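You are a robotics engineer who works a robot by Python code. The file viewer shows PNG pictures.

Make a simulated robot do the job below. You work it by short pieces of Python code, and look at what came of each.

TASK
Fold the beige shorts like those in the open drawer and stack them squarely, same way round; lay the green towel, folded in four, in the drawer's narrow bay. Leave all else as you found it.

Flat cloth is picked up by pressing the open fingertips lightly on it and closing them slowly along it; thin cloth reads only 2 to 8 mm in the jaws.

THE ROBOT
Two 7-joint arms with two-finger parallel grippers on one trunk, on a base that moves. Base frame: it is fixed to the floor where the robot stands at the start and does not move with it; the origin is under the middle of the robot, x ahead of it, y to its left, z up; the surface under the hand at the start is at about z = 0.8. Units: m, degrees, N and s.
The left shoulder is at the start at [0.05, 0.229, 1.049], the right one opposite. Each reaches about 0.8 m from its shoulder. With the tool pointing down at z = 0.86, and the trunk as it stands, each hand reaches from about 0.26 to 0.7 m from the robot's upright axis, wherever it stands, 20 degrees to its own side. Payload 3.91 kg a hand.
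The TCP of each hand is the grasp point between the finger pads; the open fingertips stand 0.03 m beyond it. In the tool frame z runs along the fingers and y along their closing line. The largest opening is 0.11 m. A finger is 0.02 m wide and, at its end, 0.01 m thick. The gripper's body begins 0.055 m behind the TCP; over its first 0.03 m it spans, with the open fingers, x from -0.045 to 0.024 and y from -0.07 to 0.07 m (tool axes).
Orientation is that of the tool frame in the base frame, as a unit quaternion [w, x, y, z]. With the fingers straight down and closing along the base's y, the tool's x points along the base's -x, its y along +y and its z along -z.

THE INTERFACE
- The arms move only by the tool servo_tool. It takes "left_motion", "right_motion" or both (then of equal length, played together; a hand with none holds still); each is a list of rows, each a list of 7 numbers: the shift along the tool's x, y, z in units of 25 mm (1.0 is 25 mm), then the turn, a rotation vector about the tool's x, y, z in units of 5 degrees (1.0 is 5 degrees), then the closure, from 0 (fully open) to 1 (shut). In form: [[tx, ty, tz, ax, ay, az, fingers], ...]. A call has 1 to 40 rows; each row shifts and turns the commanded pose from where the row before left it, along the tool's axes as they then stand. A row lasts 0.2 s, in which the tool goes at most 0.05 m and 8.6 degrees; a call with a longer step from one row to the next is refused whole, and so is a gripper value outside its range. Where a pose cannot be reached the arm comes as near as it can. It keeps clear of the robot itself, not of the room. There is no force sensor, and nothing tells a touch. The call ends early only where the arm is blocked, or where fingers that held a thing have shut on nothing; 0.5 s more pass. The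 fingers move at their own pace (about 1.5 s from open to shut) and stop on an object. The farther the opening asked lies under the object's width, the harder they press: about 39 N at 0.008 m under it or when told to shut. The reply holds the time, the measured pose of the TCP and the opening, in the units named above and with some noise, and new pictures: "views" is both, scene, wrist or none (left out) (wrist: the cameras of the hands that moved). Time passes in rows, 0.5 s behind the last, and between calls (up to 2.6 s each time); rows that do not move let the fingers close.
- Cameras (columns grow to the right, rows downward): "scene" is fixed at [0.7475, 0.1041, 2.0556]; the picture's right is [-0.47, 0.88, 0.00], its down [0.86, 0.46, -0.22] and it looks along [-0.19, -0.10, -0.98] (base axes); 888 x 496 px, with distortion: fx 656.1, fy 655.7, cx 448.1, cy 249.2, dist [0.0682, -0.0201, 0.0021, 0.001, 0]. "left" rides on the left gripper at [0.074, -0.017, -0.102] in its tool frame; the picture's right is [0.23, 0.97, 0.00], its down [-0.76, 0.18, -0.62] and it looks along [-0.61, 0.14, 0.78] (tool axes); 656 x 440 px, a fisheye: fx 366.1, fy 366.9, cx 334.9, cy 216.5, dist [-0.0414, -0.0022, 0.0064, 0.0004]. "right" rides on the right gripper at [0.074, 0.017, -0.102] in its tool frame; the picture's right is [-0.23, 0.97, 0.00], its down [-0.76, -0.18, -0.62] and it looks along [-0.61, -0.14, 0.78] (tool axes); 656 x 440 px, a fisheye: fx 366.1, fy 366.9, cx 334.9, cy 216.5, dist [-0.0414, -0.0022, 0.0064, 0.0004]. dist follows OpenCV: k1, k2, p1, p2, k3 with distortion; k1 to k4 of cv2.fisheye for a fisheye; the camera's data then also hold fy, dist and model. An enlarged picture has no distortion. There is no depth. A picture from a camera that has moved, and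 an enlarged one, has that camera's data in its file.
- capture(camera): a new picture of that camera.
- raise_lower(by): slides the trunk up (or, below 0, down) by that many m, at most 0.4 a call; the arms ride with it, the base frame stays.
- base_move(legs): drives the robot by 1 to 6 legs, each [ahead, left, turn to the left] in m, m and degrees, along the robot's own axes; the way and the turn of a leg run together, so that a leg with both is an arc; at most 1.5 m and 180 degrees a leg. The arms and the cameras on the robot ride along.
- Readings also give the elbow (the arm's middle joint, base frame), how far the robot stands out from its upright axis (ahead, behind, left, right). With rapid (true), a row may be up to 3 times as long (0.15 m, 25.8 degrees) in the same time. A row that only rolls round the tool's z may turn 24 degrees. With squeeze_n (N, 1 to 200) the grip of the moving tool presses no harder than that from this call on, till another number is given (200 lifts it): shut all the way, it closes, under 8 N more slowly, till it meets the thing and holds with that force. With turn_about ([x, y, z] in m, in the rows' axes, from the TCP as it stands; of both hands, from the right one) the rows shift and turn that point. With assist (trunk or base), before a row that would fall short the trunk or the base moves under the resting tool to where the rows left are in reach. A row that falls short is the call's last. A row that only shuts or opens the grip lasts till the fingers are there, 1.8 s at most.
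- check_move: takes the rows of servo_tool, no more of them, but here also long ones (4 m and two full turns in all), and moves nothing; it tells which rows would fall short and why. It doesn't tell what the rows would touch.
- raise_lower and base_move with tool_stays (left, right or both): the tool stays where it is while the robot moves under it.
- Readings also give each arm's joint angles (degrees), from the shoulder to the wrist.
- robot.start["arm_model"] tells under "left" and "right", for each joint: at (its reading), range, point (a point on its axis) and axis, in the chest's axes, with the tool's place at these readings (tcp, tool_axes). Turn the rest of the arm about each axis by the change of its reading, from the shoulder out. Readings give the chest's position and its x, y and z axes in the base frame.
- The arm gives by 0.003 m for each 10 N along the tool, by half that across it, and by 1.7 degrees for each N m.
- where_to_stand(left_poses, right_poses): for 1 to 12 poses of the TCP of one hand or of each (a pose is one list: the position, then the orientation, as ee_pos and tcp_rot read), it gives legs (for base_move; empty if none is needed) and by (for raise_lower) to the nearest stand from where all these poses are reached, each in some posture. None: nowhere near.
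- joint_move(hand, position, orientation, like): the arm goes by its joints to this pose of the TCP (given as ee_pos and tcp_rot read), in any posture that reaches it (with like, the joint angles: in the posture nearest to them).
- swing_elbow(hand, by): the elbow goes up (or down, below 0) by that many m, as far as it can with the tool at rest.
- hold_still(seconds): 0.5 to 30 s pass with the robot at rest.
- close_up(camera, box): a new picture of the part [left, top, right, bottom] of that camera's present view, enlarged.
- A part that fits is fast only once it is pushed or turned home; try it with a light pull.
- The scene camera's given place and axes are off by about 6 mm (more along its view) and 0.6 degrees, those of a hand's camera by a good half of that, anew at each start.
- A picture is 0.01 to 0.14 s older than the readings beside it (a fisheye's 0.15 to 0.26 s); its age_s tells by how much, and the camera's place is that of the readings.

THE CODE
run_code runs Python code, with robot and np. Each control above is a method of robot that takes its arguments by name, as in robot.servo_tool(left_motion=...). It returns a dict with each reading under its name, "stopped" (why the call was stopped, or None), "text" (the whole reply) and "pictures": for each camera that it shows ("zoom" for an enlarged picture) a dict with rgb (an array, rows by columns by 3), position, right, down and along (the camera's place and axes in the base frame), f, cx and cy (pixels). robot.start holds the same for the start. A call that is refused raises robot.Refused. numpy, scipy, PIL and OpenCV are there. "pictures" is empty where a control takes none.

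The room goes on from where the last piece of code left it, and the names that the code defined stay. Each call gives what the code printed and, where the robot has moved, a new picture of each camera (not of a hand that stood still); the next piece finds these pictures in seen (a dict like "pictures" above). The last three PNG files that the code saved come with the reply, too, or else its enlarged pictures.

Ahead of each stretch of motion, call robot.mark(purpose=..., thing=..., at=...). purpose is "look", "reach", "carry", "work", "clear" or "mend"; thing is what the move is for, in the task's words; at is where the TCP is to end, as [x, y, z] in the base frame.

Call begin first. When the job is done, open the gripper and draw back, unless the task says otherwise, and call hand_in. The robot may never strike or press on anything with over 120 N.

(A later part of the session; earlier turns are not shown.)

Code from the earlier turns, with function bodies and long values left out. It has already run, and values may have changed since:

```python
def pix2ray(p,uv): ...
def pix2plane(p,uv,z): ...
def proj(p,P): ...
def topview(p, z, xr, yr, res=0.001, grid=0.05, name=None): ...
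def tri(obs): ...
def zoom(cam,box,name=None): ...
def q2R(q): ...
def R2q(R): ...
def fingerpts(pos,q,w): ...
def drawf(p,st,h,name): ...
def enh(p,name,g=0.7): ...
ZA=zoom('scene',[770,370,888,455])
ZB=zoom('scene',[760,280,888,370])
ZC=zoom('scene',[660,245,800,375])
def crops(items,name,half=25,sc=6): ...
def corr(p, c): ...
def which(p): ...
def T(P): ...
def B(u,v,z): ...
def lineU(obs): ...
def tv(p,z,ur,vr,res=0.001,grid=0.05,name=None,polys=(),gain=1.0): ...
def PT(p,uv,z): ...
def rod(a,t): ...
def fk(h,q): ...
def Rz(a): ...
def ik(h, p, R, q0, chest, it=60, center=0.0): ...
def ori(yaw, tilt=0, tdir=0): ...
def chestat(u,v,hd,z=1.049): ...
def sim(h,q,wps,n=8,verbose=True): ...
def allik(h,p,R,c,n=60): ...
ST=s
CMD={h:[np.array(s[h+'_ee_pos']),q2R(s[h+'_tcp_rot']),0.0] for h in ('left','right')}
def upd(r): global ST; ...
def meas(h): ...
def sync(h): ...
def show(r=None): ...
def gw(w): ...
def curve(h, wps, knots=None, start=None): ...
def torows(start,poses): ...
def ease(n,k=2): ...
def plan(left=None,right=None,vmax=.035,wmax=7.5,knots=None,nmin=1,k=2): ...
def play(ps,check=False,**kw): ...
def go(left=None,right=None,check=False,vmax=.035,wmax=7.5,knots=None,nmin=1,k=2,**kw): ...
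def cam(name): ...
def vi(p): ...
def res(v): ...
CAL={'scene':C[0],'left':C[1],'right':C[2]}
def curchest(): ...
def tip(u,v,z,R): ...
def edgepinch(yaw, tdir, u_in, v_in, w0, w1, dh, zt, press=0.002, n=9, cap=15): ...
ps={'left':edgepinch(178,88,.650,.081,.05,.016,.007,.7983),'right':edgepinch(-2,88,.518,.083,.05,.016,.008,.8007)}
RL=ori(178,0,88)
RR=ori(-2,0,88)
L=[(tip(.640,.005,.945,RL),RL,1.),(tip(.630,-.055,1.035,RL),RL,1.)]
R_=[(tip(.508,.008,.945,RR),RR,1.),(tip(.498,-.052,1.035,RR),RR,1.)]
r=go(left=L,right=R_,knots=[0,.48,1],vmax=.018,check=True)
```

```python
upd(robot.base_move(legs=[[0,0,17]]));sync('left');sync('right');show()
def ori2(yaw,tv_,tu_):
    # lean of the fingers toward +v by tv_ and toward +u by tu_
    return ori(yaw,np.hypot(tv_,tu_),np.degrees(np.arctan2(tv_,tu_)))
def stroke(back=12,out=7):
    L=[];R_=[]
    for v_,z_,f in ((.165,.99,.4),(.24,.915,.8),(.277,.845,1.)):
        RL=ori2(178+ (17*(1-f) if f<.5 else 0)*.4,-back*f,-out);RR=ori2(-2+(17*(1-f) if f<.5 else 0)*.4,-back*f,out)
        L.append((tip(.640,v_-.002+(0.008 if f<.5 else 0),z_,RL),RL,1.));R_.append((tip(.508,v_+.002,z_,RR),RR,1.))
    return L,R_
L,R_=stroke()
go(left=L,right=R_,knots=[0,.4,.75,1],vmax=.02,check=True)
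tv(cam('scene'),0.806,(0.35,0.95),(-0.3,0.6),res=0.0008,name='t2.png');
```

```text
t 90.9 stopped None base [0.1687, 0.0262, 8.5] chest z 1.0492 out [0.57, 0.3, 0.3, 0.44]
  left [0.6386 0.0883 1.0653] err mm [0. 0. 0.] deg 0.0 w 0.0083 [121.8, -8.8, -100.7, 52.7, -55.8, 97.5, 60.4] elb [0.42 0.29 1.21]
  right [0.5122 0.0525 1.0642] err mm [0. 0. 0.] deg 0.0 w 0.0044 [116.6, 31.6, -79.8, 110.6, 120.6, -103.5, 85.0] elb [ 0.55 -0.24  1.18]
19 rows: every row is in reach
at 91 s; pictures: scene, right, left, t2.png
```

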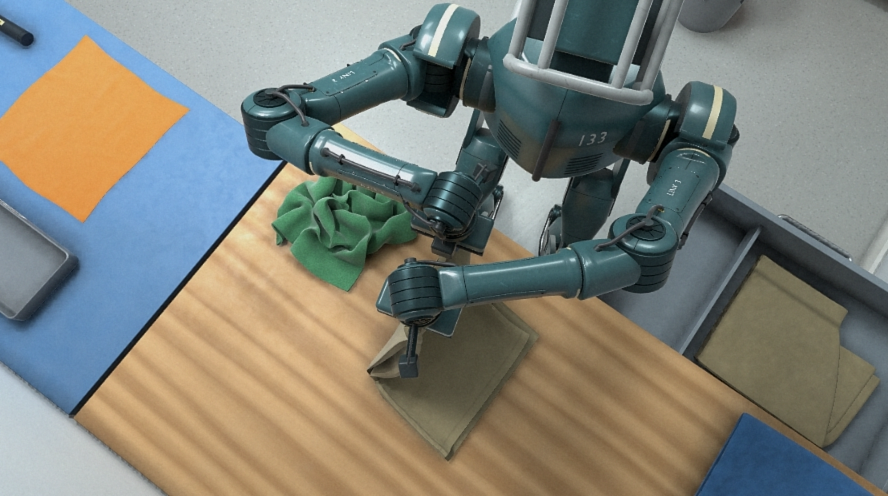

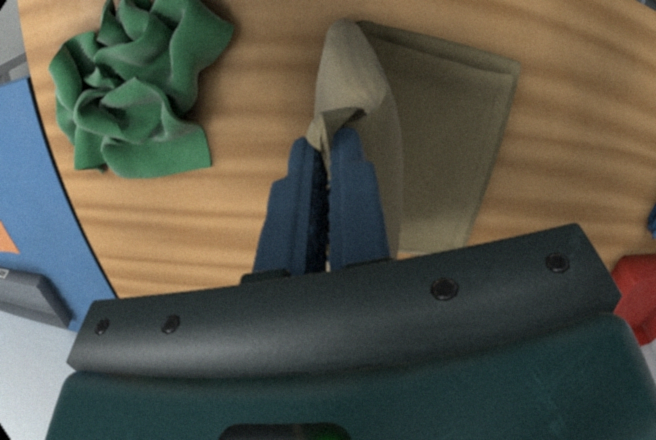

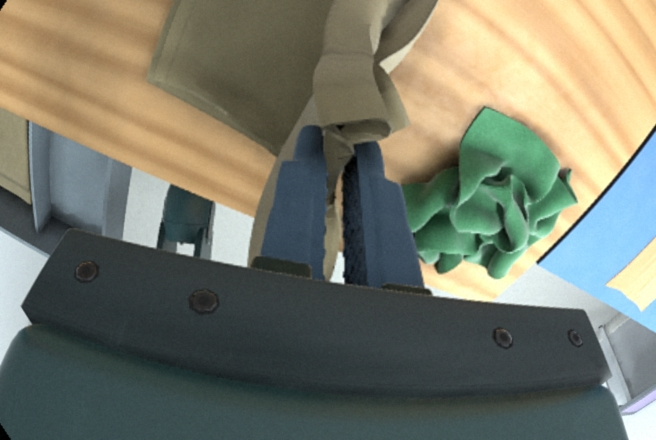

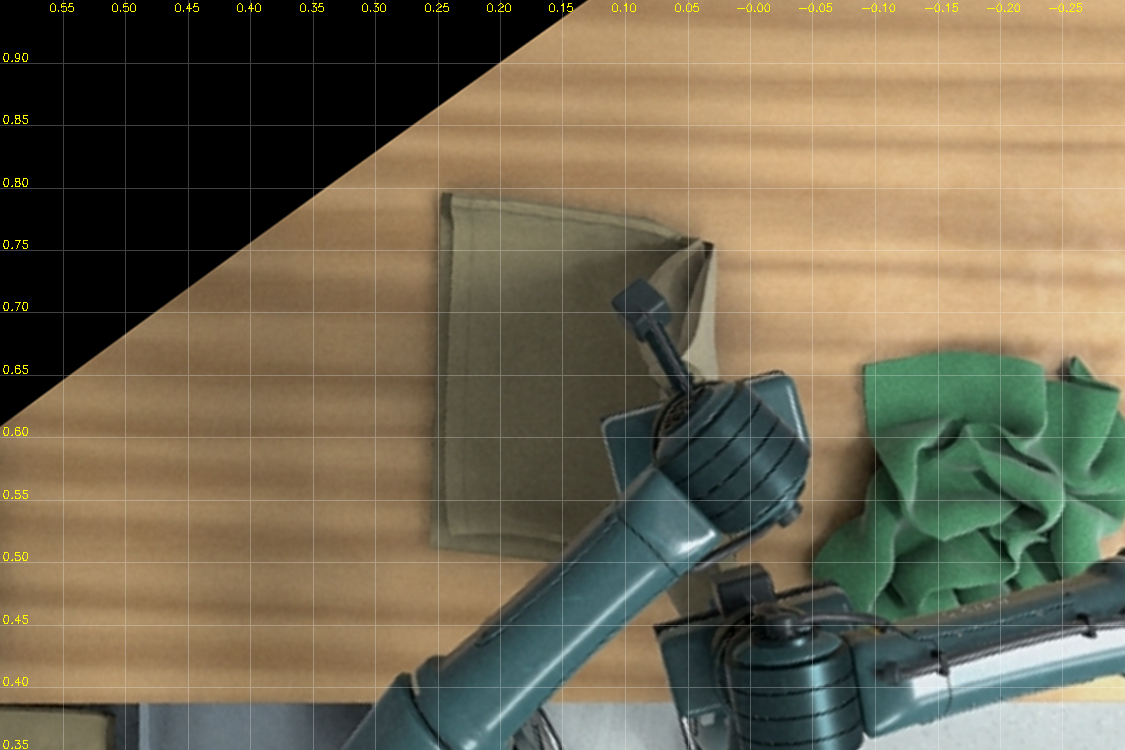

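```python
robot.mark(purpose='work',thing='beige shorts, fold waist over hems',at=list(B(.64,.28,.874)))
go(left=L,right=R_,knots=[0,.4,.75,1],vmax=.02);show()
tv(cam('scene'),0.812,(0.35,0.95),(-0.3,0.6),res=0.0008,name='t2.png');
```

```text
t 95.7 stopped None base [0.1687, 0.0262, 8.5] chest z 1.05 out [0.64, 0.3, 0.4, 0.3]
  left [0.6424 0.2813 0.8734] err mm [-1.3  0.1 -0.7] deg 0.2 w 0.0083 [99.1, 23.1, -104.1, 71.9, -64.7, 82.9, 27.8] elb [0.4  0.46 1.09]
  right [0.5068 0.2851 0.8749] err mm [ 2.4 -0.1  0.8] deg 0.4 w 0.0044 [102.8, -18.7, -102.8, 68.1, 102.6, -92.2, 101.8] elb [0.51 0.03 1.11]
at 96 s; pictures: scene, right, left, t2.png
```

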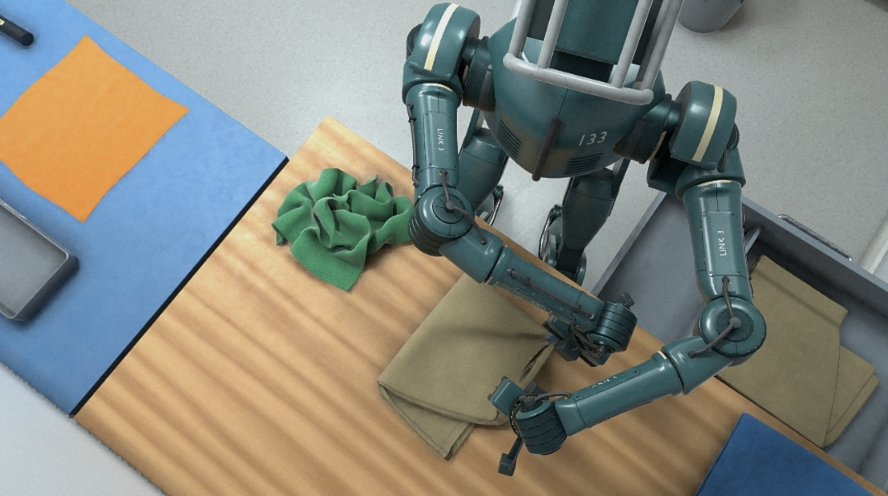

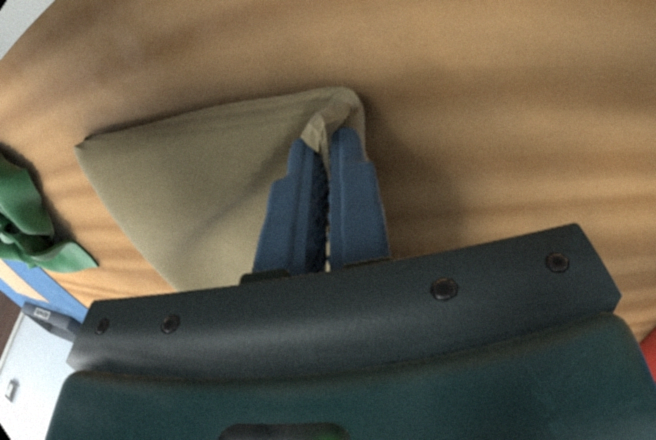

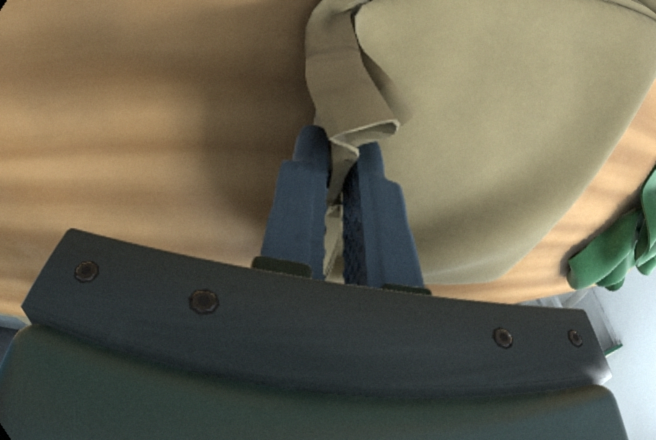

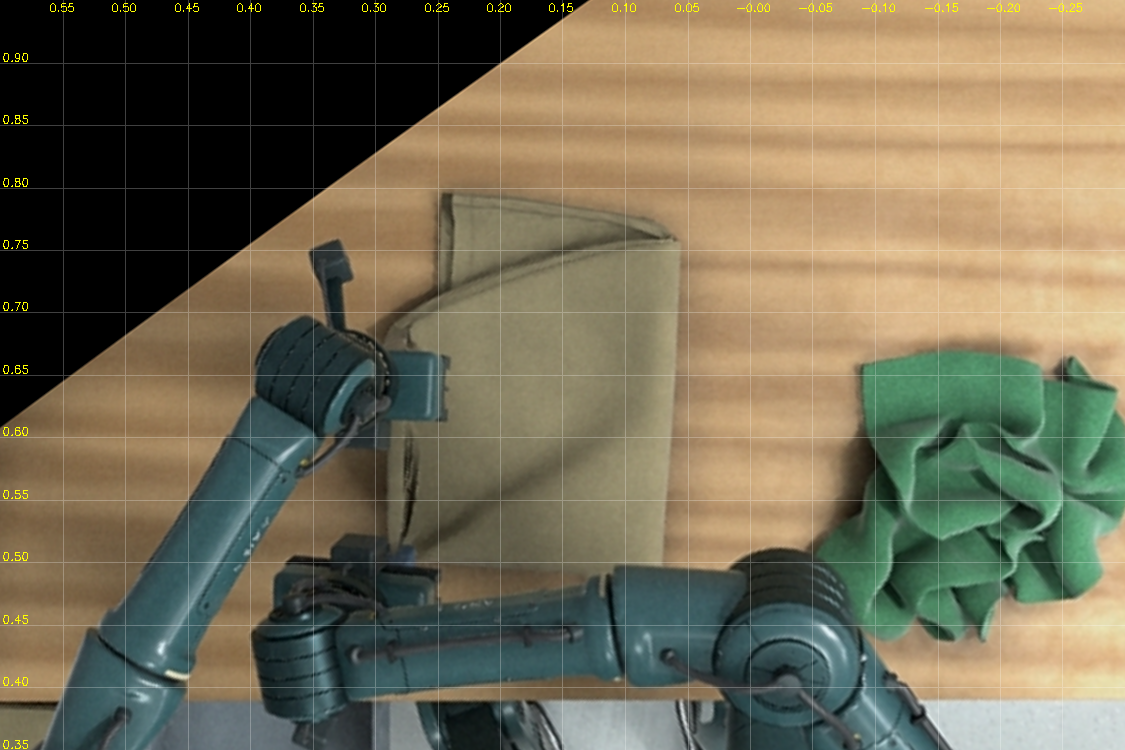

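```python
zoom('left',[230,0,490,290],'z1.png');zoom('right',[220,50,440,280],'z2.png');p=zoom('scene',[450,300,620,470]);enh(p,'z3.png',1.0)
```

```text
at 96 s; pictures: z1.png, z2.png, z3.png
```

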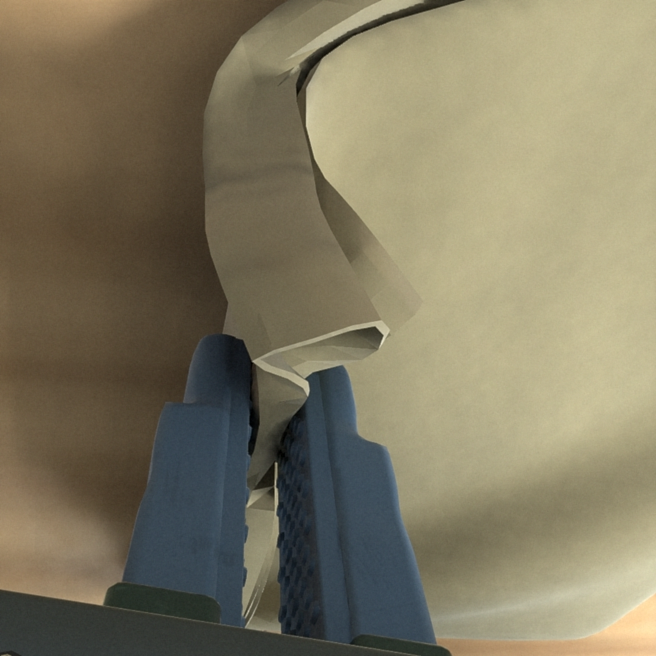

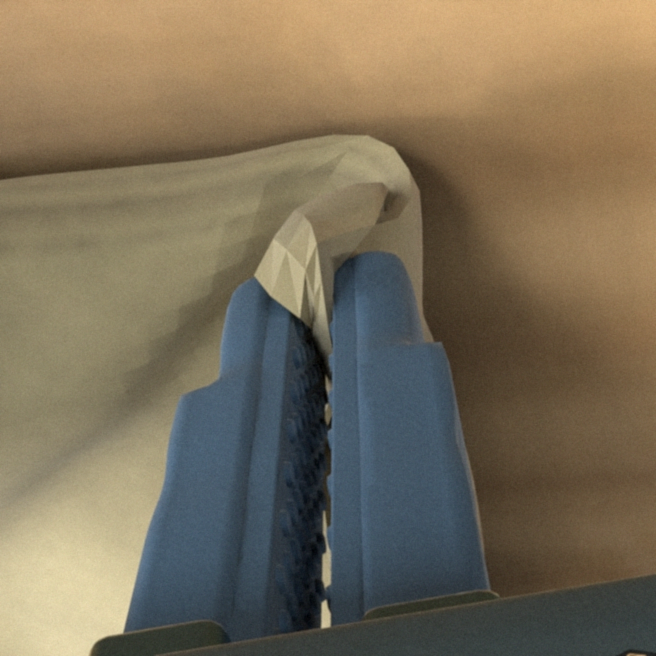

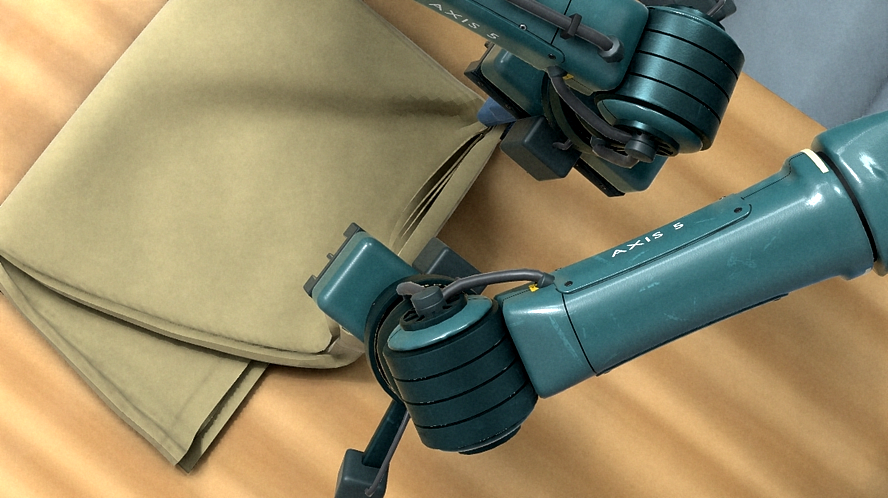

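```python
robot.mark(purpose='clear',thing='beige shorts, waistband',at=list(B(.642,.30,.858)))
RL=ori2(178,-14,-4);RR=ori2(-2,-8,4)
L=[(tip(.642,.295,.830,RL),RL,1.),(tip(.642,.302,.828,RL),RL,gw(.045))]
R_=[(tip(.510,.297,.830,RR),RR,1.),(tip(.510,.302,.828,RR),RR,gw(.045))]
r=go(left=L,right=R_,knots=[0,.45,1],nmin=9,k=0,check=True)
if 'every row' in r['text']:
    go(left=L,right=R_,knots=[0,.45,1],nmin=9,k=0);show()
    p=zoom('scene',[450,300,620,470]);enh(p,'z3.png',1.0)
```

```text
9 rows: every row is in reach
t 97.8 stopped None base [0.1687, 0.0261, 8.5] chest z 1.05 out [0.65, 0.3, 0.42, 0.3]
  left [0.6446 0.3089 0.8567] err mm [ 0.5 -0.4 -0.3] deg 0.1 w 0.0452 [97.1, 27.9, -103.8, 73.5, -66.4, 78.9, 24.1] elb [0.39 0.48 1.08]
  right [0.5084 0.3059 0.858 ] err mm [ 0.4 -0.2  0.4] deg 0.2 w 0.0447 [99.2, -20.2, -102.3, 63.3, 101.7, -88.8, 99.2] elb [0.51 0.04 1.09]
at 98 s; pictures: scene, right, left, z3.png
```

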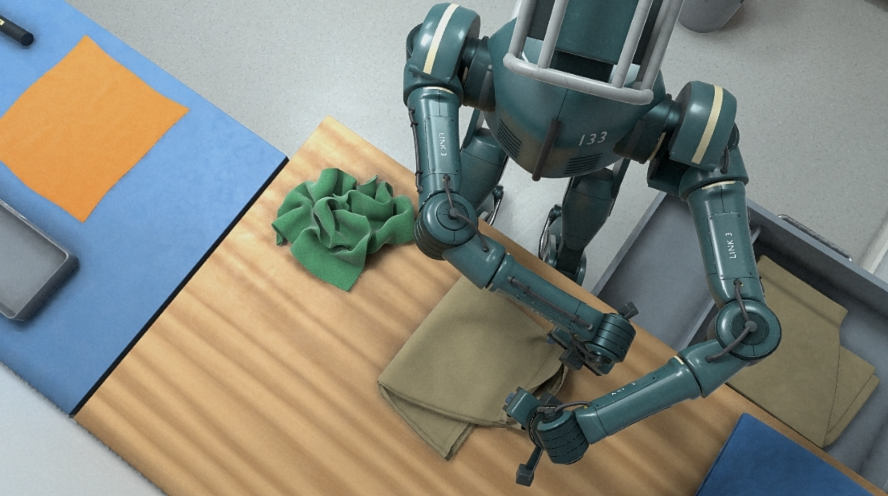

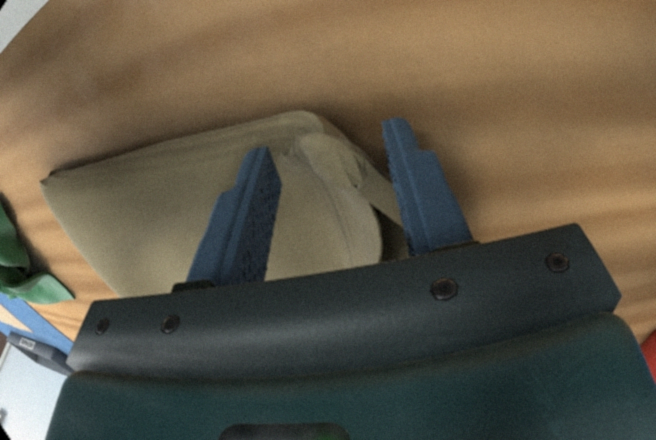

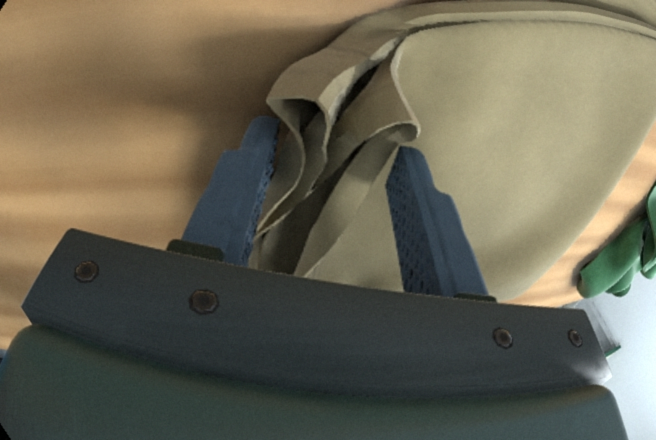

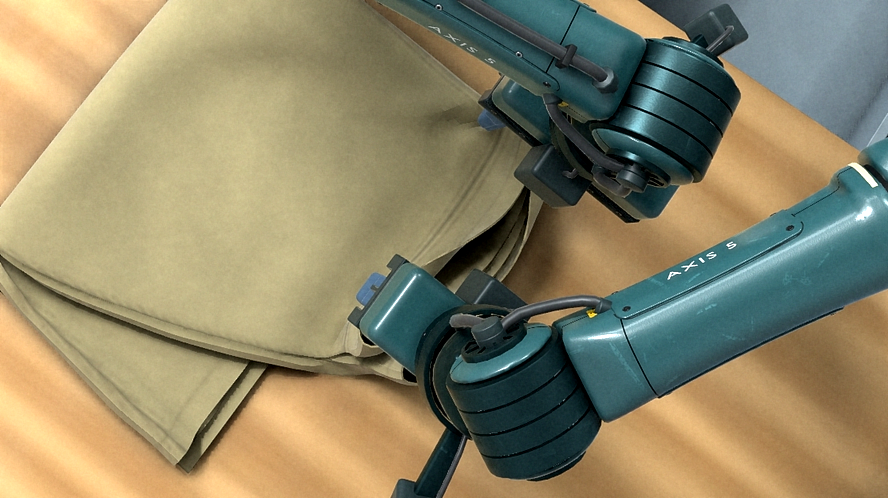

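```python
robot.mark(purpose='clear',thing='beige shorts, lay the waistband flat while leaving',at=list(B(.645,.38,.846)))
RL1=ori2(178,-6,-3);RR1=ori2(-2,1,3);RL=ori2(178,3,-3);RR=ori2(-2,16,3)
L=[(tip(.648,.322,.816,RL1),RL1,gw(.045)),(tip(.652,.382,.8145,RL),RL,gw(.045))]
R_=[(tip(.514,.322,.818,RR1),RR1,gw(.045)),(tip(.518,.378,.821,RR),RR,gw(.045))]
r=go(left=L,right=R_,knots=[0,.35,1],vmax=.011,check=True)
if 'every row' in r['text']:
    go(left=L,right=R_,knots=[0,.35,1],vmax=.011);show()
    p=zoom('scene',[450,300,620,470]);enh(p,'z3.png',1.0)
```

```text
11 rows: every row is in reach
t 100.7 stopped None base [0.1687, 0.0262, 8.5] chest z 1.0487 out [0.67, 0.3, 0.42, 0.3]
  left [0.6541 0.3805 0.8446] err mm [0.5 0.  0.2] deg 0.5 w 0.0452 [101.1, 26.8, -112.6, 70.7, -76.1, 80.8, 23.2] elb [0.39 0.48 1.1 ]
  right [0.5165 0.3699 0.8499] err mm [0.  0.2 0.1] deg 0.3 w 0.0447 [95.0, -16.1, -99.5, 66.8, 93.4, -66.3, 100.9] elb [0.53 0.02 1.07]
at 101 s; pictures: scene, right, left, z3.png
```

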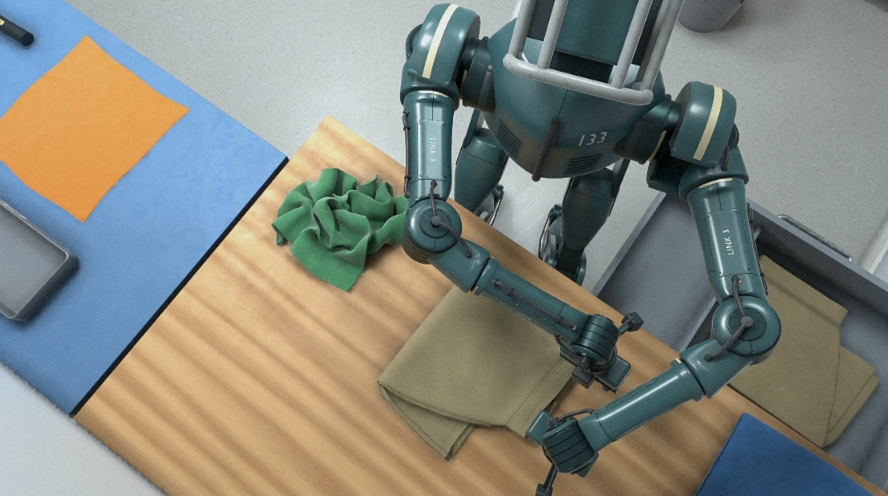

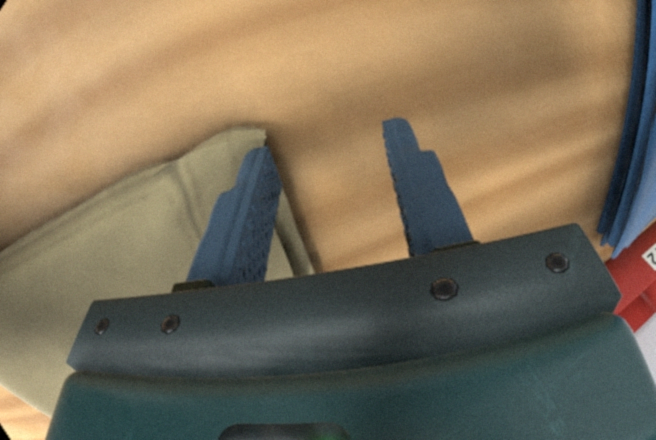

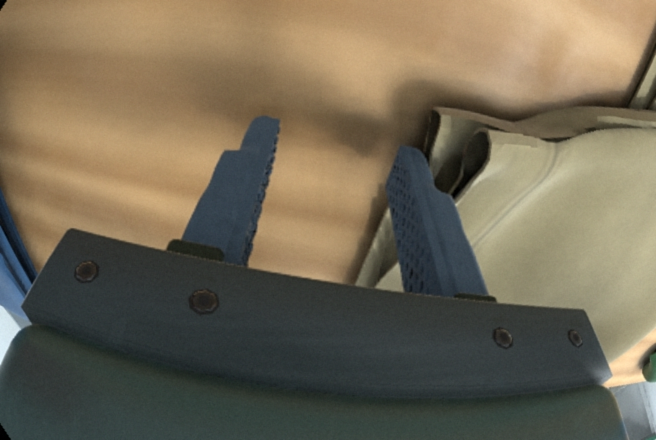

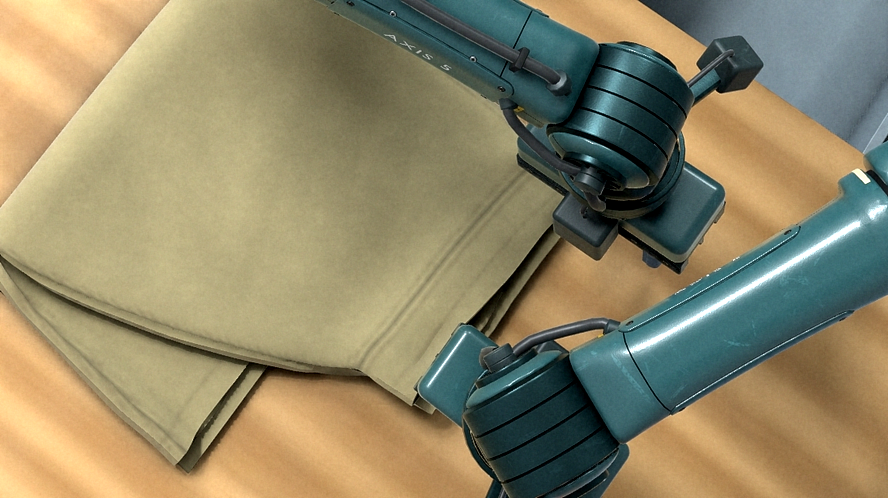

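```python
robot.mark(purpose='reach',thing='folded beige shorts, ends of the cross fold',at=list(B(.738,.075,.84)))
cb=np.array(ST['chest position'])*[1,1,0]
def pre(P,R,a): return cb+Rz(a)@(P-cb),Rz(a)@R
RL=ori(177,10,87);RR=ori(-3,10,87)
pL,rL=pre(tip(.738,.076,.875,RL),RL,17);pR,rR=pre(tip(.514,.087,.875,RR),RR,17)
L=[(CMD['left'][0]+B(.005,0,.04),None,gw(.048)),(pL,rL,gw(.048))]
R_=[(CMD['right'][0]+B(0,-.005,.04),None,gw(.048)),(pR,rR,gw(.048))]
r=go(left=L,right=R_,knots=[0,.25,1],check=True)
if 'every row' in r['text']:
    go(left=L,right=R_,knots=[0,.25,1]);show()
    upd(robot.base_move(legs=[[0,0,-17]]));sync('left');sync('right');show()
    S9=cam('scene');tv(S9,0.812,(0.35,0.95),(-0.3,0.6),res=0.0008,name='t0.png')
    tv(cam('left'),0.815,(0.55,0.85),(-0.05,0.25),res=0.0005,grid=.02,name='t1.png');tv(cam('right'),0.815,(0.42,0.72),(-0.05,0.25),res=0.0005,grid=.02,name='t2.png')
```

```text
13 rows: every row is in reach
t 103.8 stopped None base [0.1687, 0.0262, 8.5] chest z 1.0488 out [0.67, 0.3, 0.3, 0.34]
  left [0.7061 0.2375 0.9047] err mm [ 0.3 -0.1  0.2] deg 0.4 w 0.0483 [103.6, -0.6, -110.4, 49.2, -73.5, 91.3, 45.0] elb [0.45 0.34 1.12]
  right [0.4879 0.1822 0.9048] err mm [-0.4 -0.5  0.3] deg 0.4 w 0.0478 [103.3, 15.1, -95.0, 109.8, 100.6, -74.0, 95.1] elb [ 0.58 -0.14  1.12]
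t 105.2 stopped None base [0.17, 0.0235, -8.6] chest z 1.0488 out [0.67, 0.3, 0.3, 0.34]
  left [0.7379 0.0725 0.9046] err mm [0. 0. 0.] deg 0.0 w 0.0483 [103.6, -0.6, -110.4, 49.4, -73.5, 91.3, 45.1] elb [0.52 0.25 1.11]
  right [0.5133 0.0832 0.9046] err mm [0. 0. 0.] deg 0.0 w 0.0478 [103.3, 15.0, -95.0, 109.7, 100.7, -74.1, 95.1] elb [ 0.5  -0.25  1.12]
at 105 s; pictures: scene, right, left, t0.png, t1.png, t2.png
```

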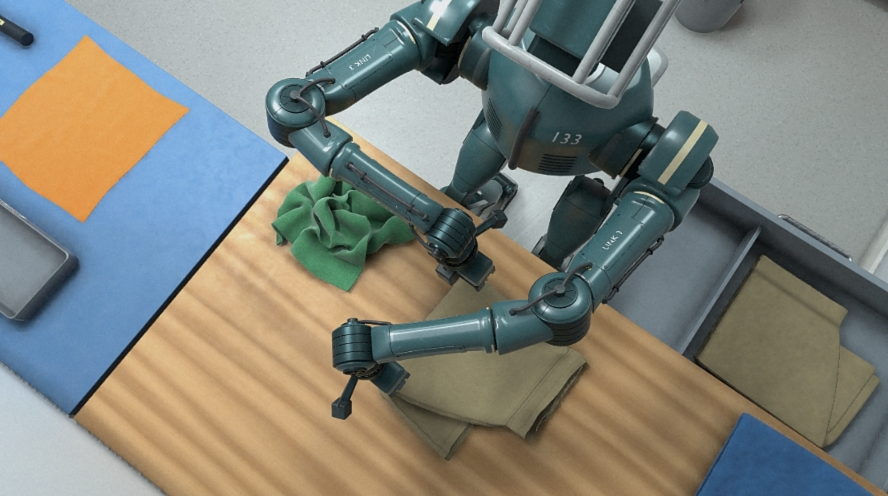

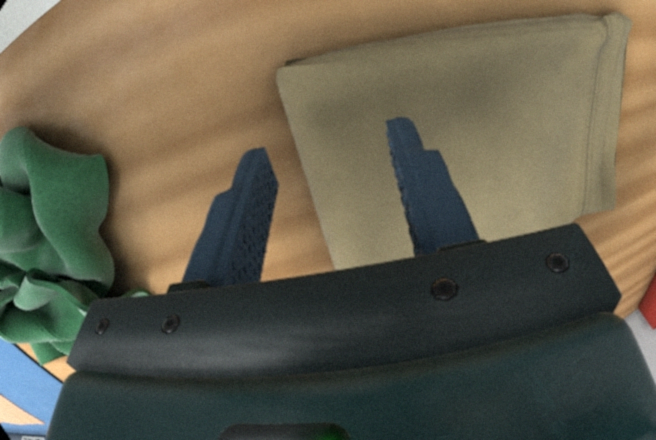

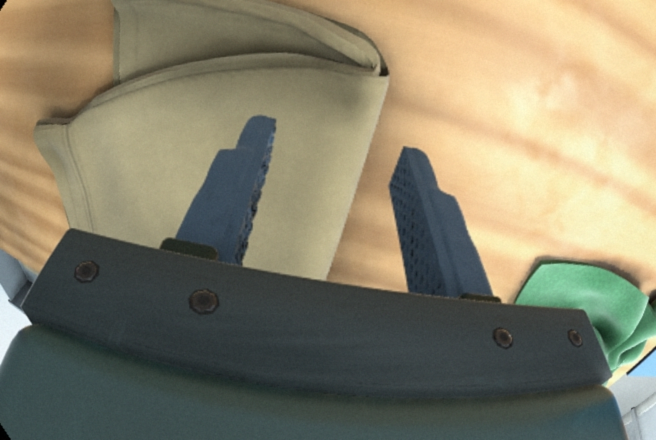

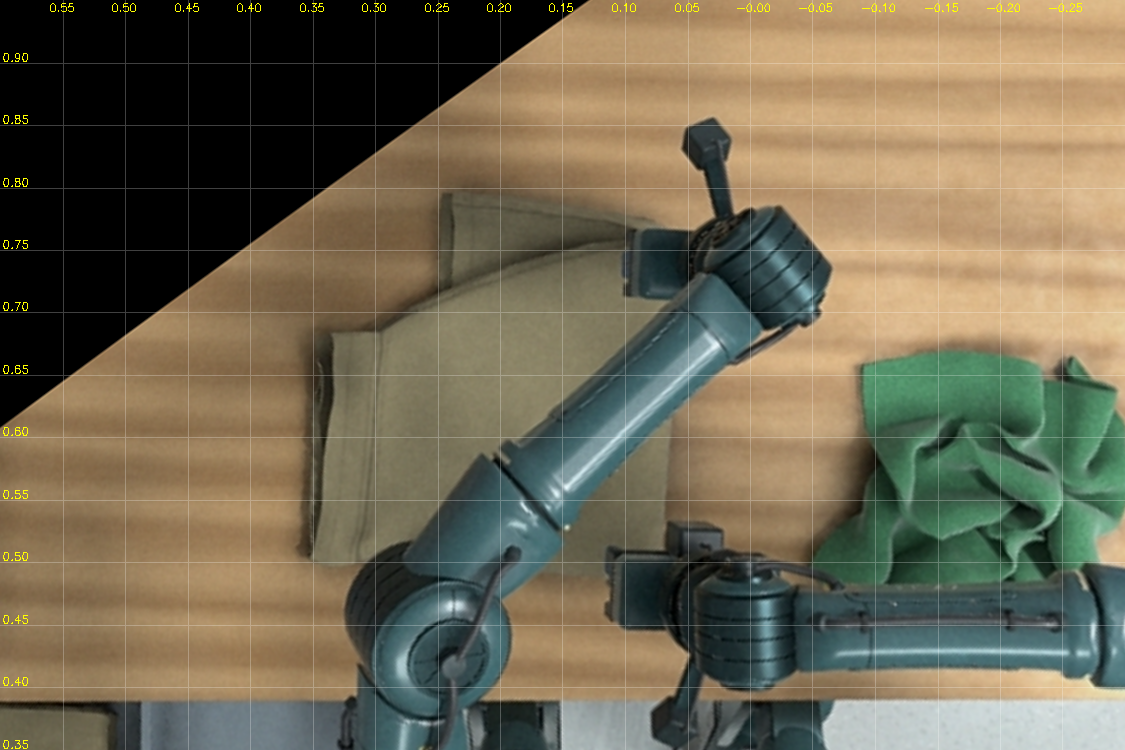

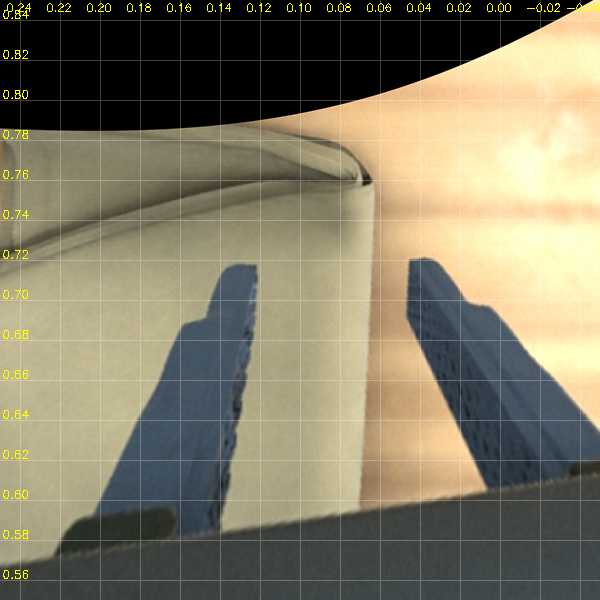

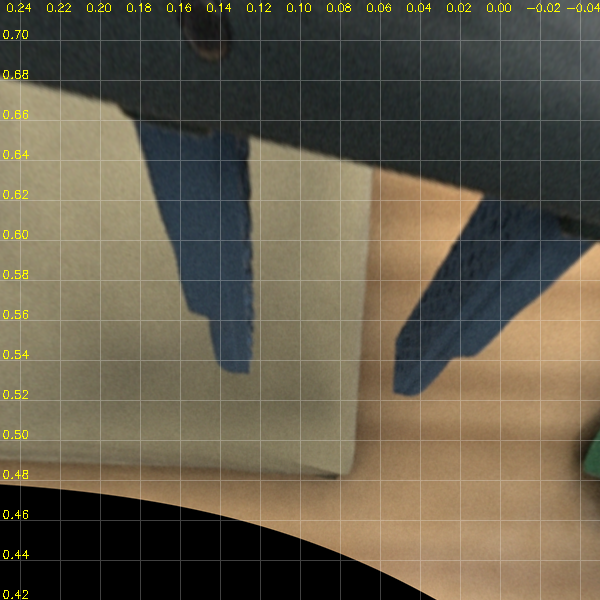

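```python
def edgestart(yaw,tdir,u_in,v_in,w,dh,zt,dz,cap=18):
    d=np.array([np.cos(np.radians(tdir)),np.sin(np.radians(tdir))])
    th=min(cap,np.degrees(np.arctan2(dh,w+.01)));R=ori(yaw,th,tdir);c=np.array([u_in,v_in])-d*w/2
    return (tip(c[0],c[1],zt+(w/2+.01)*np.sin(np.radians(th))+dz,R),R,gw(w))
aL=(177,87,.736,.105);aR=(-3,87,.519,.113)
go(left=[edgestart(*aL,.048,.012,.7985,.025),edgestart(*aL,.048,.012,.7985,-.0015)],right=[edgestart(*aR,.048,.012,.8007,.025),edgestart(*aR,.048,.012,.8007,-.0015)],knots=[0,.5,1],nmin=8);show()
zoom('left',[220,60,460,260],'z1.png');zoom('right',[200,60,460,260],'z2.png');
```

```text
t 107.2 stopped None base [0.17, 0.0234, -8.6] chest z 1.0489 out [0.67, 0.3, 0.3, 0.35]
  left [0.7342 0.075  0.8345] err mm [-0.2  0.   1.2] deg 0.3 w 0.0483 [97.5, -0.7, -113.5, 51.2, -77.1, 85.4, 47.7] elb [0.53 0.25 1.08]
  right [0.5175 0.083  0.8368] err mm [0.1 0.  1.3] deg 0.3 w 0.0478 [95.9, 15.2, -100.7, 109.9, 91.3, -67.7, 96.1] elb [ 0.51 -0.25  1.08]
at 107 s; pictures: scene, right, left, z1.png, z2.png
```

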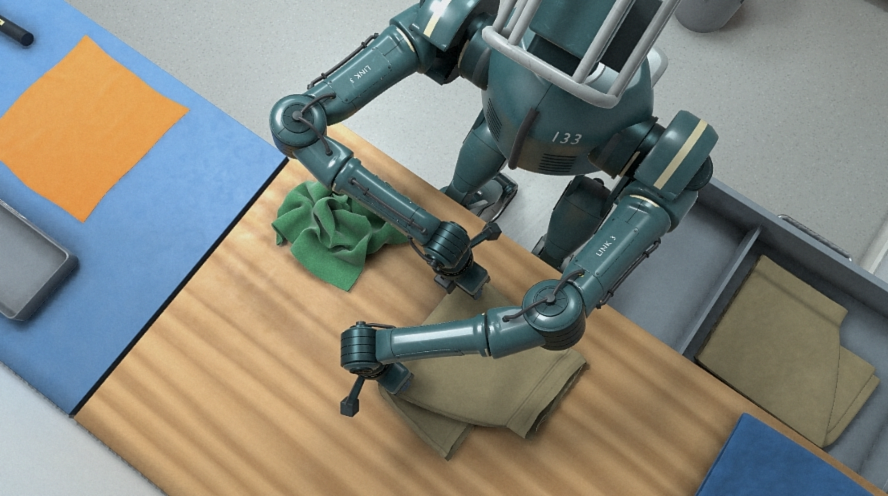

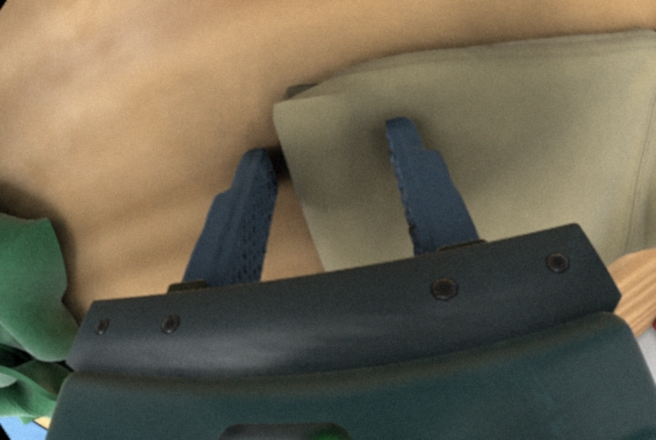

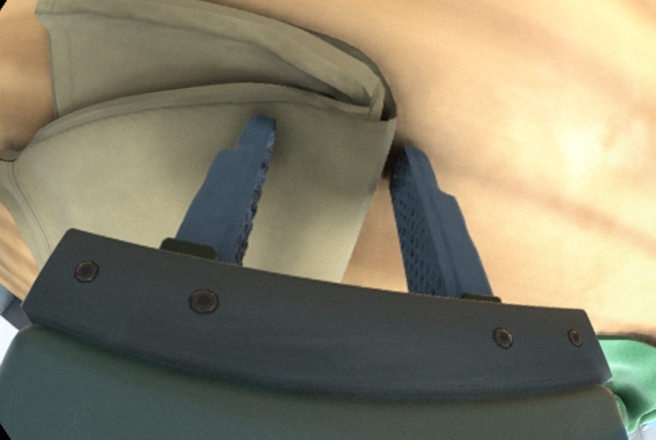

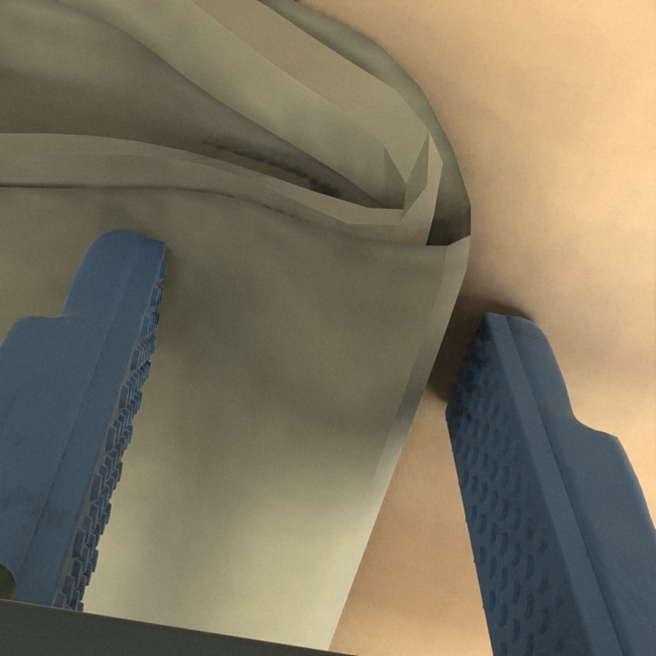

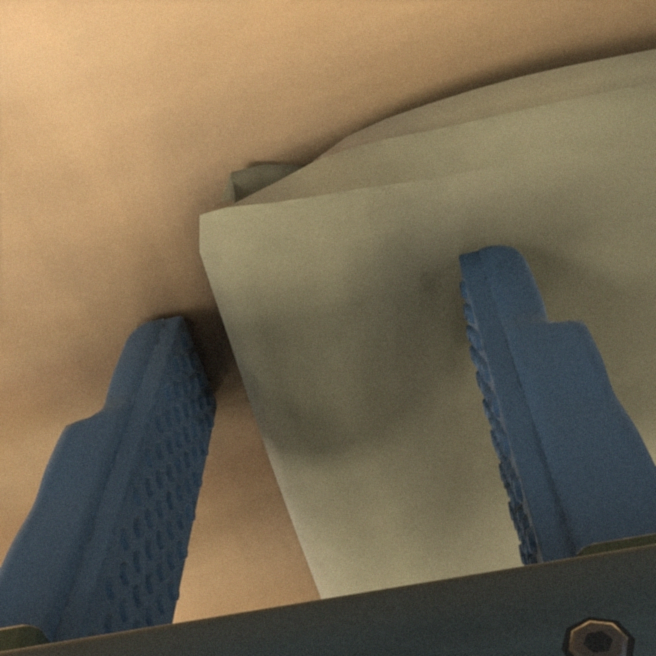

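```python
robot.mark(purpose='carry',thing='folded beige shorts',at=list(B(.736,.10,.90)))
ps={'left':edgepinch(*aL,.048,.018,.011,.7985,press=.0012,cap=18),'right':edgepinch(*aR,.048,.018,.011,.8007,press=.0012,cap=18)}
play(ps);show()
RL=ori(177,8,87);RR=ori(-3,8,87)
go(left=[(tip(.736,.102,.868,RL),RL,1.)],right=[(tip(.519,.110,.868,RR),RR,1.)],vmax=.015);show()
zoom('left',[180,0,520,300],'z1.png');zoom('right',[180,20,500,300],'z2.png');
```

```text
t 110.3 stopped None base [0.17, 0.0234, -8.6] chest z 1.0495 out [0.67, 0.3, 0.3, 0.36]
  left [0.7341 0.0855 0.8349] err mm [-1.  -1.2  3.2] deg 0.3 w 0.0116 [97.6, -3.0, -116.1, 49.1, -78.9, 88.9, 47.5] elb [0.52 0.23 1.08]
  right [0.5183 0.0947 0.8395] err mm [ 0.2 -0.1  5.6] deg 0.7 w 0.0088 [94.4, 17.1, -100.1, 111.3, 88.6, -61.9, 96.2] elb [ 0.51 -0.26  1.07]
t 112.2 stopped None base [0.17, 0.0234, -8.6] chest z 1.0493 out [0.67, 0.3, 0.31, 0.31]
  left [0.7357 0.0979 0.8984] err mm [-0.1  0.1  0.7] deg 0.4 w 0.0111 [103.6, 5.8, -109.6, 56.4, -74.2, 88.9, 45.8] elb [0.52 0.28 1.12]
  right [0.5191 0.1056 0.8983] err mm [ 0.3 -0.2  0.6] deg 0.1 w 0.0077 [102.2, 9.3, -95.0, 104.0, 100.2, -76.3, 95.5] elb [ 0.51 -0.22  1.11]
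at 112 s; pictures: scene, right, left, z1.png, z2.png
```

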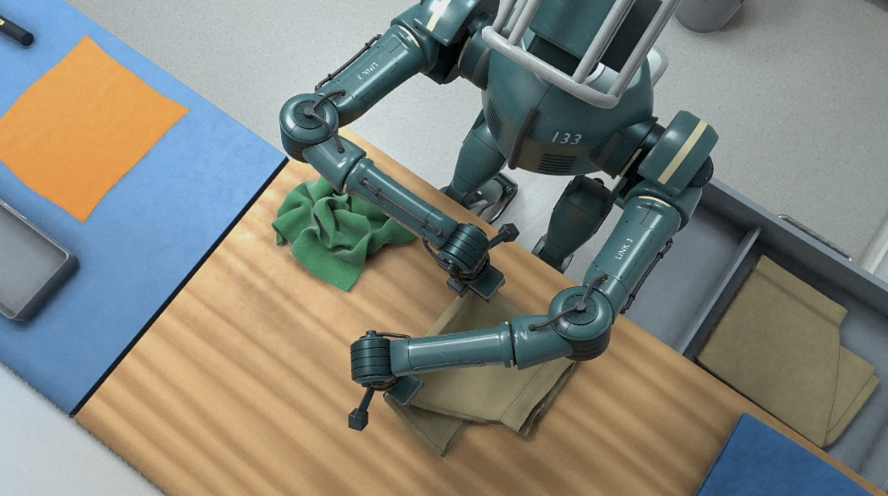

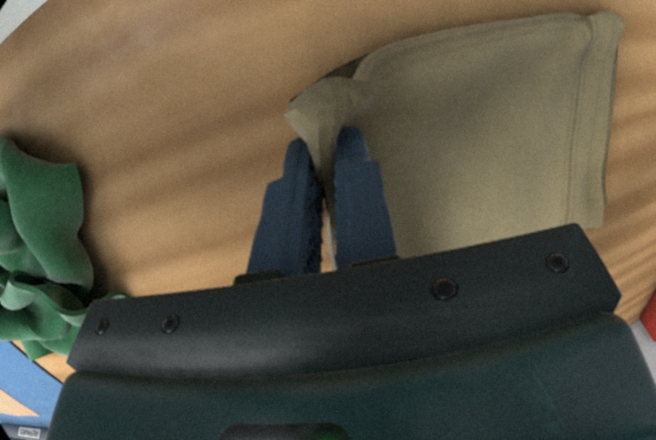

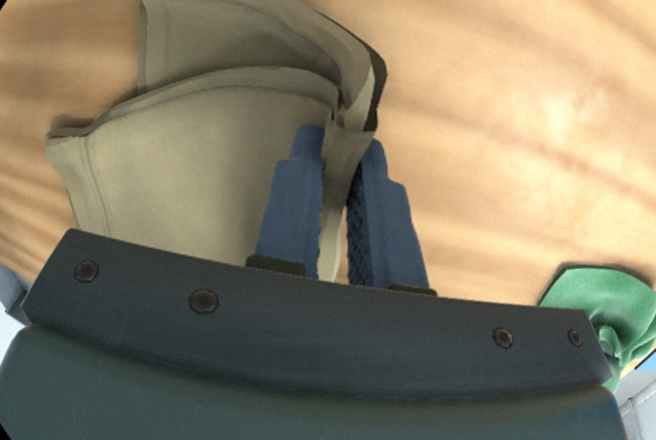

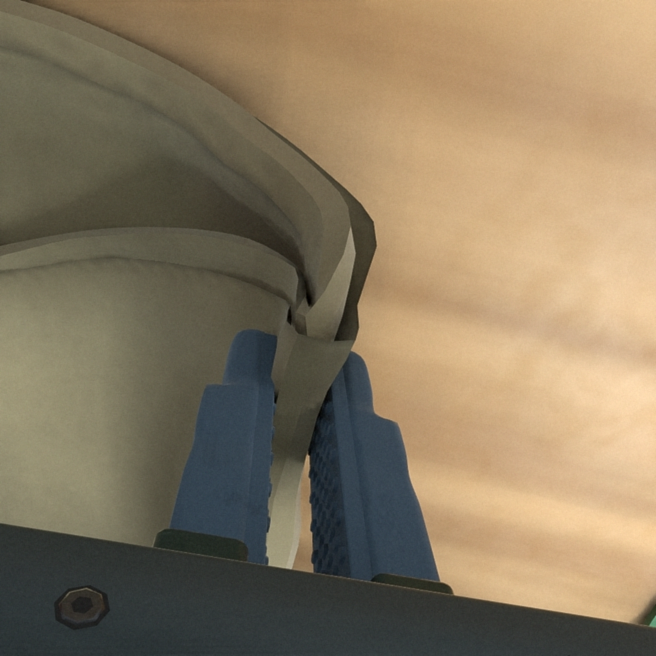

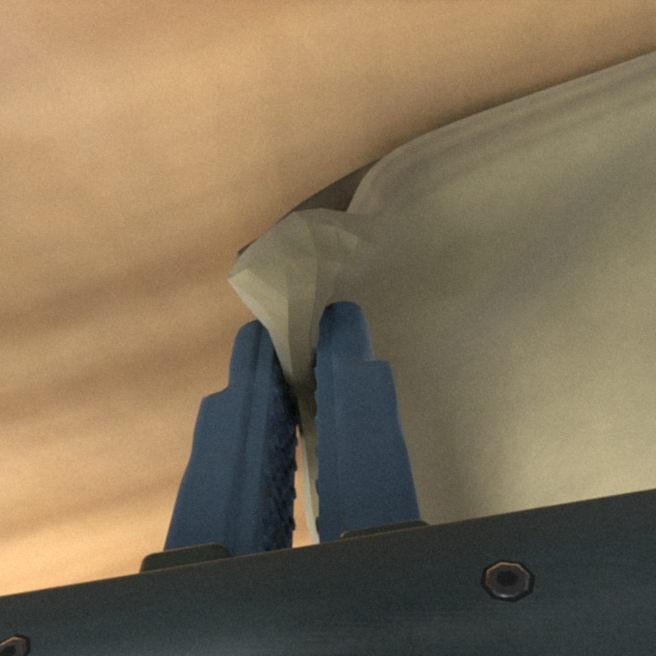

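```python
c=lambda p:corr(p,CAL['scene'])
SAMP=np.vstack([PT(c(ZC),[(322,432),(568,36)],.70),PT(c(ZB),[(584,170),(540,258),(542,359)],.70),PT(c(ZB),[(728,487)],.687),PT(c(ZA),[(744,60),(490,405)],.678),PT(c(ZA),[(410,448)],.70)])
print(SAMP)
S9=cam('scene')
for z in (0,.3,.5): print('bin',z,PT(S9,[(712,33),(745,8),(677,12)],z).round(2))
cF=chestat(-.22,.39,14);cc=curchest()
def rel(P,R,cfrom,cto):
    M=cto[1]@cfrom[1].T;return M@(P-cfrom[0]*[1,1,0])+cto[0]*[1,1,0],M@R
RL=ori(270,15,0);RR=ori(90,15,0)
pL,rL=rel(tip(.10,.797,1.06,RL),RL,cF,cc);pR,rR=rel(tip(.10,.58,1.06,RR),RR,cF,cc)
print(T(pL),T(pR))
def pair(cu,cv,z,ang,tl,half=.108):
    # ang: turn from the pick-up line (0: left hand far); lean tl toward the carrying direction
    d=np.array([np.cos(np.radians(ang-2)),np.sin(np.radians(ang-2))])
    a=ori(178+ang,tl,ang-92);b=ori(-2+ang,tl,ang-92)
    return (tip(cu+half*d[0],cv+half*d[1],z,a),a,1.),(tip(cu-half*d[0],cv-half*d[1],z,b),b,1.)
W=[pair(.62,.15,.96,3,-3),pair(.595,.19,1.04,18,3),pair(.565,.235,1.06,50,10)]
L=[w[0] for w in W]+[(pL,rL,1.)];R_=[w[1] for w in W]+[(pR,rR,1.)]
KN=[0,.22,.45,.75,1]
go(left=L,right=R_,knots=KN,vmax=.02,wmax=5,check=True)
qL=sim('left',ST['left_joint angles'],[(CMD['left'][0],CMD['left'][1],cc)]+[(a,b,cc) for a,b,_ in L])
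qR=sim('right',ST['right_joint angles'],[(CMD['right'][0],CMD['right'][1],cc)]+[(a,b,cc) for a,b,_ in R_])
for h,q,yw,v_ in (('left',qL,270,.797),('right',qR,90,.58)):
    sim(h,q,[(tip(u_,v_,z_,ori(yw,t_,0)),ori(yw,t_,0),cF) for u_,z_,t_ in ((.1,1.06,15),(.09,.95,8),(.2,.85,0),(.32,.735,0),(.37,.73,20))])
```

```text
[[0.3464 0.5423 0.7   ]
 [0.0821 0.542  0.7   ]
 [0.0874 0.7357 0.7   ]
 [0.1261 0.7378 0.7   ]
 [0.1587 0.7558 0.7   ]
 [0.1553 0.8384 0.687 ]
 [0.1657 0.8596 0.678 ]
 [0.3202 0.8425 0.678 ]
 [0.3546 0.817  0.7   ]]
bin 0 [[-0.84  0.19  0.  ]
 [-0.99  0.23  0.  ]
 [-0.84  0.05  0.  ]]
bin 0.3 [[-0.61  0.19  0.3 ]
 [-0.74  0.23  0.3 ]
 [-0.61  0.07  0.3 ]]
bin 0.5 [[-0.46  0.19  0.5 ]
 [-0.57  0.22  0.5 ]
 [-0.46  0.09  0.5 ]]
[0.5721 0.3576 1.0889] [0.5151 0.1483 1.0889]
29 rows: every row is in reach
left [0.73 0.15 0.99] [ 111.   17. -103.   62.  -71.   96.   46.] err 0.000 0.0 worst 0.000 elbow [0.5  0.34 1.15]
left [0.7  0.22 1.07] [ 121.   30. -103.   70.  -64.   99.   57.] err 0.000 0.0 worst 0.000 elbow [0.46 0.41 1.19]
left [0.63 0.32 1.09] [ 130.   53. -103.   91.  -66.   98.   88.] err 0.000 0.0 worst 0.000 elbow [0.38 0.51 1.17]
left [0.57 0.36 1.09] [133.  68. -98. 108. -71. 102. 119.] err 0.000 0.0 worst 0.000 elbow [0.33 0.55 1.14]
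right [0.51 0.15 0.99] [111.  -1. -87.  90. 111. -89.  90.] err 0.000 0.0 worst 0.000 elbow [ 0.5  -0.16  1.16]
right [0.49 0.16 1.07] [ 122.   -8.  -84.   79.  121. -100.   73.] err 0.000 0.0 worst 0.000 elbow [ 0.47 -0.13  1.21]
right [0.49 0.16 1.09] [ 128.   -9.  -85.   78.  120. -102.   41.] err 0.000 0.0 worst 0.000 elbow [ 0.45 -0.12  1.24]
right [0.52 0.15 1.09] [129.  -6. -87.  83. 114. -97.  13.] err 0.000 0.0 worst 0.000 elbow [ 0.45 -0.14  1.24]
left [0.09 0.8  0.98] [118.  73. -99. 117. -78.  95. 120.] err 0.000 0.0 worst 0.000 elbow [-0.2   0.93  1.1 ]
left [0.2  0.8  0.88] [ 101.   51. -102.   90.  -83.   87.  113.] err 0.000 0.0 worst 0.000 elbow [-0.08  0.9   1.08]
left [0.32 0.8  0.76] [ 84.  25. -99.  44. -86.  78.  95.] err 0.000 0.0 worst 0.000 elbow [0.03 0.8  1.01]
left [0.36 0.8  0.76] [ 80.  31. -93.  54. -96.  58. 101.] err 0.000 0.0 worst 0.000 elbow [0.   0.83 1.  ]
right [0.09 0.58 0.98] [117.  -5. -93.  92. 110. -87.  19.] err 0.000 0.0 worst 0.000 elbow [0.14 0.29 1.19]
right [0.2  0.58 0.88] [ 99.  -2. -98.  74. 101. -84.  -1.] err 0.000 0.0 worst 0.000 elbow [0.17 0.28 1.1 ]
right [0.32 0.58 0.76] [ 82. -13. -96.  31.  90. -81. -32.] err 0.000 0.0 worst 0.000 elbow [0.15 0.34 1.  ]
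right [0.36 0.58 0.76] [ 80.  -9. -96.  42.  68. -72. -19.] err 0.000 0.0 worst 0.000 elbow [0.16 0.32 0.99]
at 112 s; pictures: scene
```

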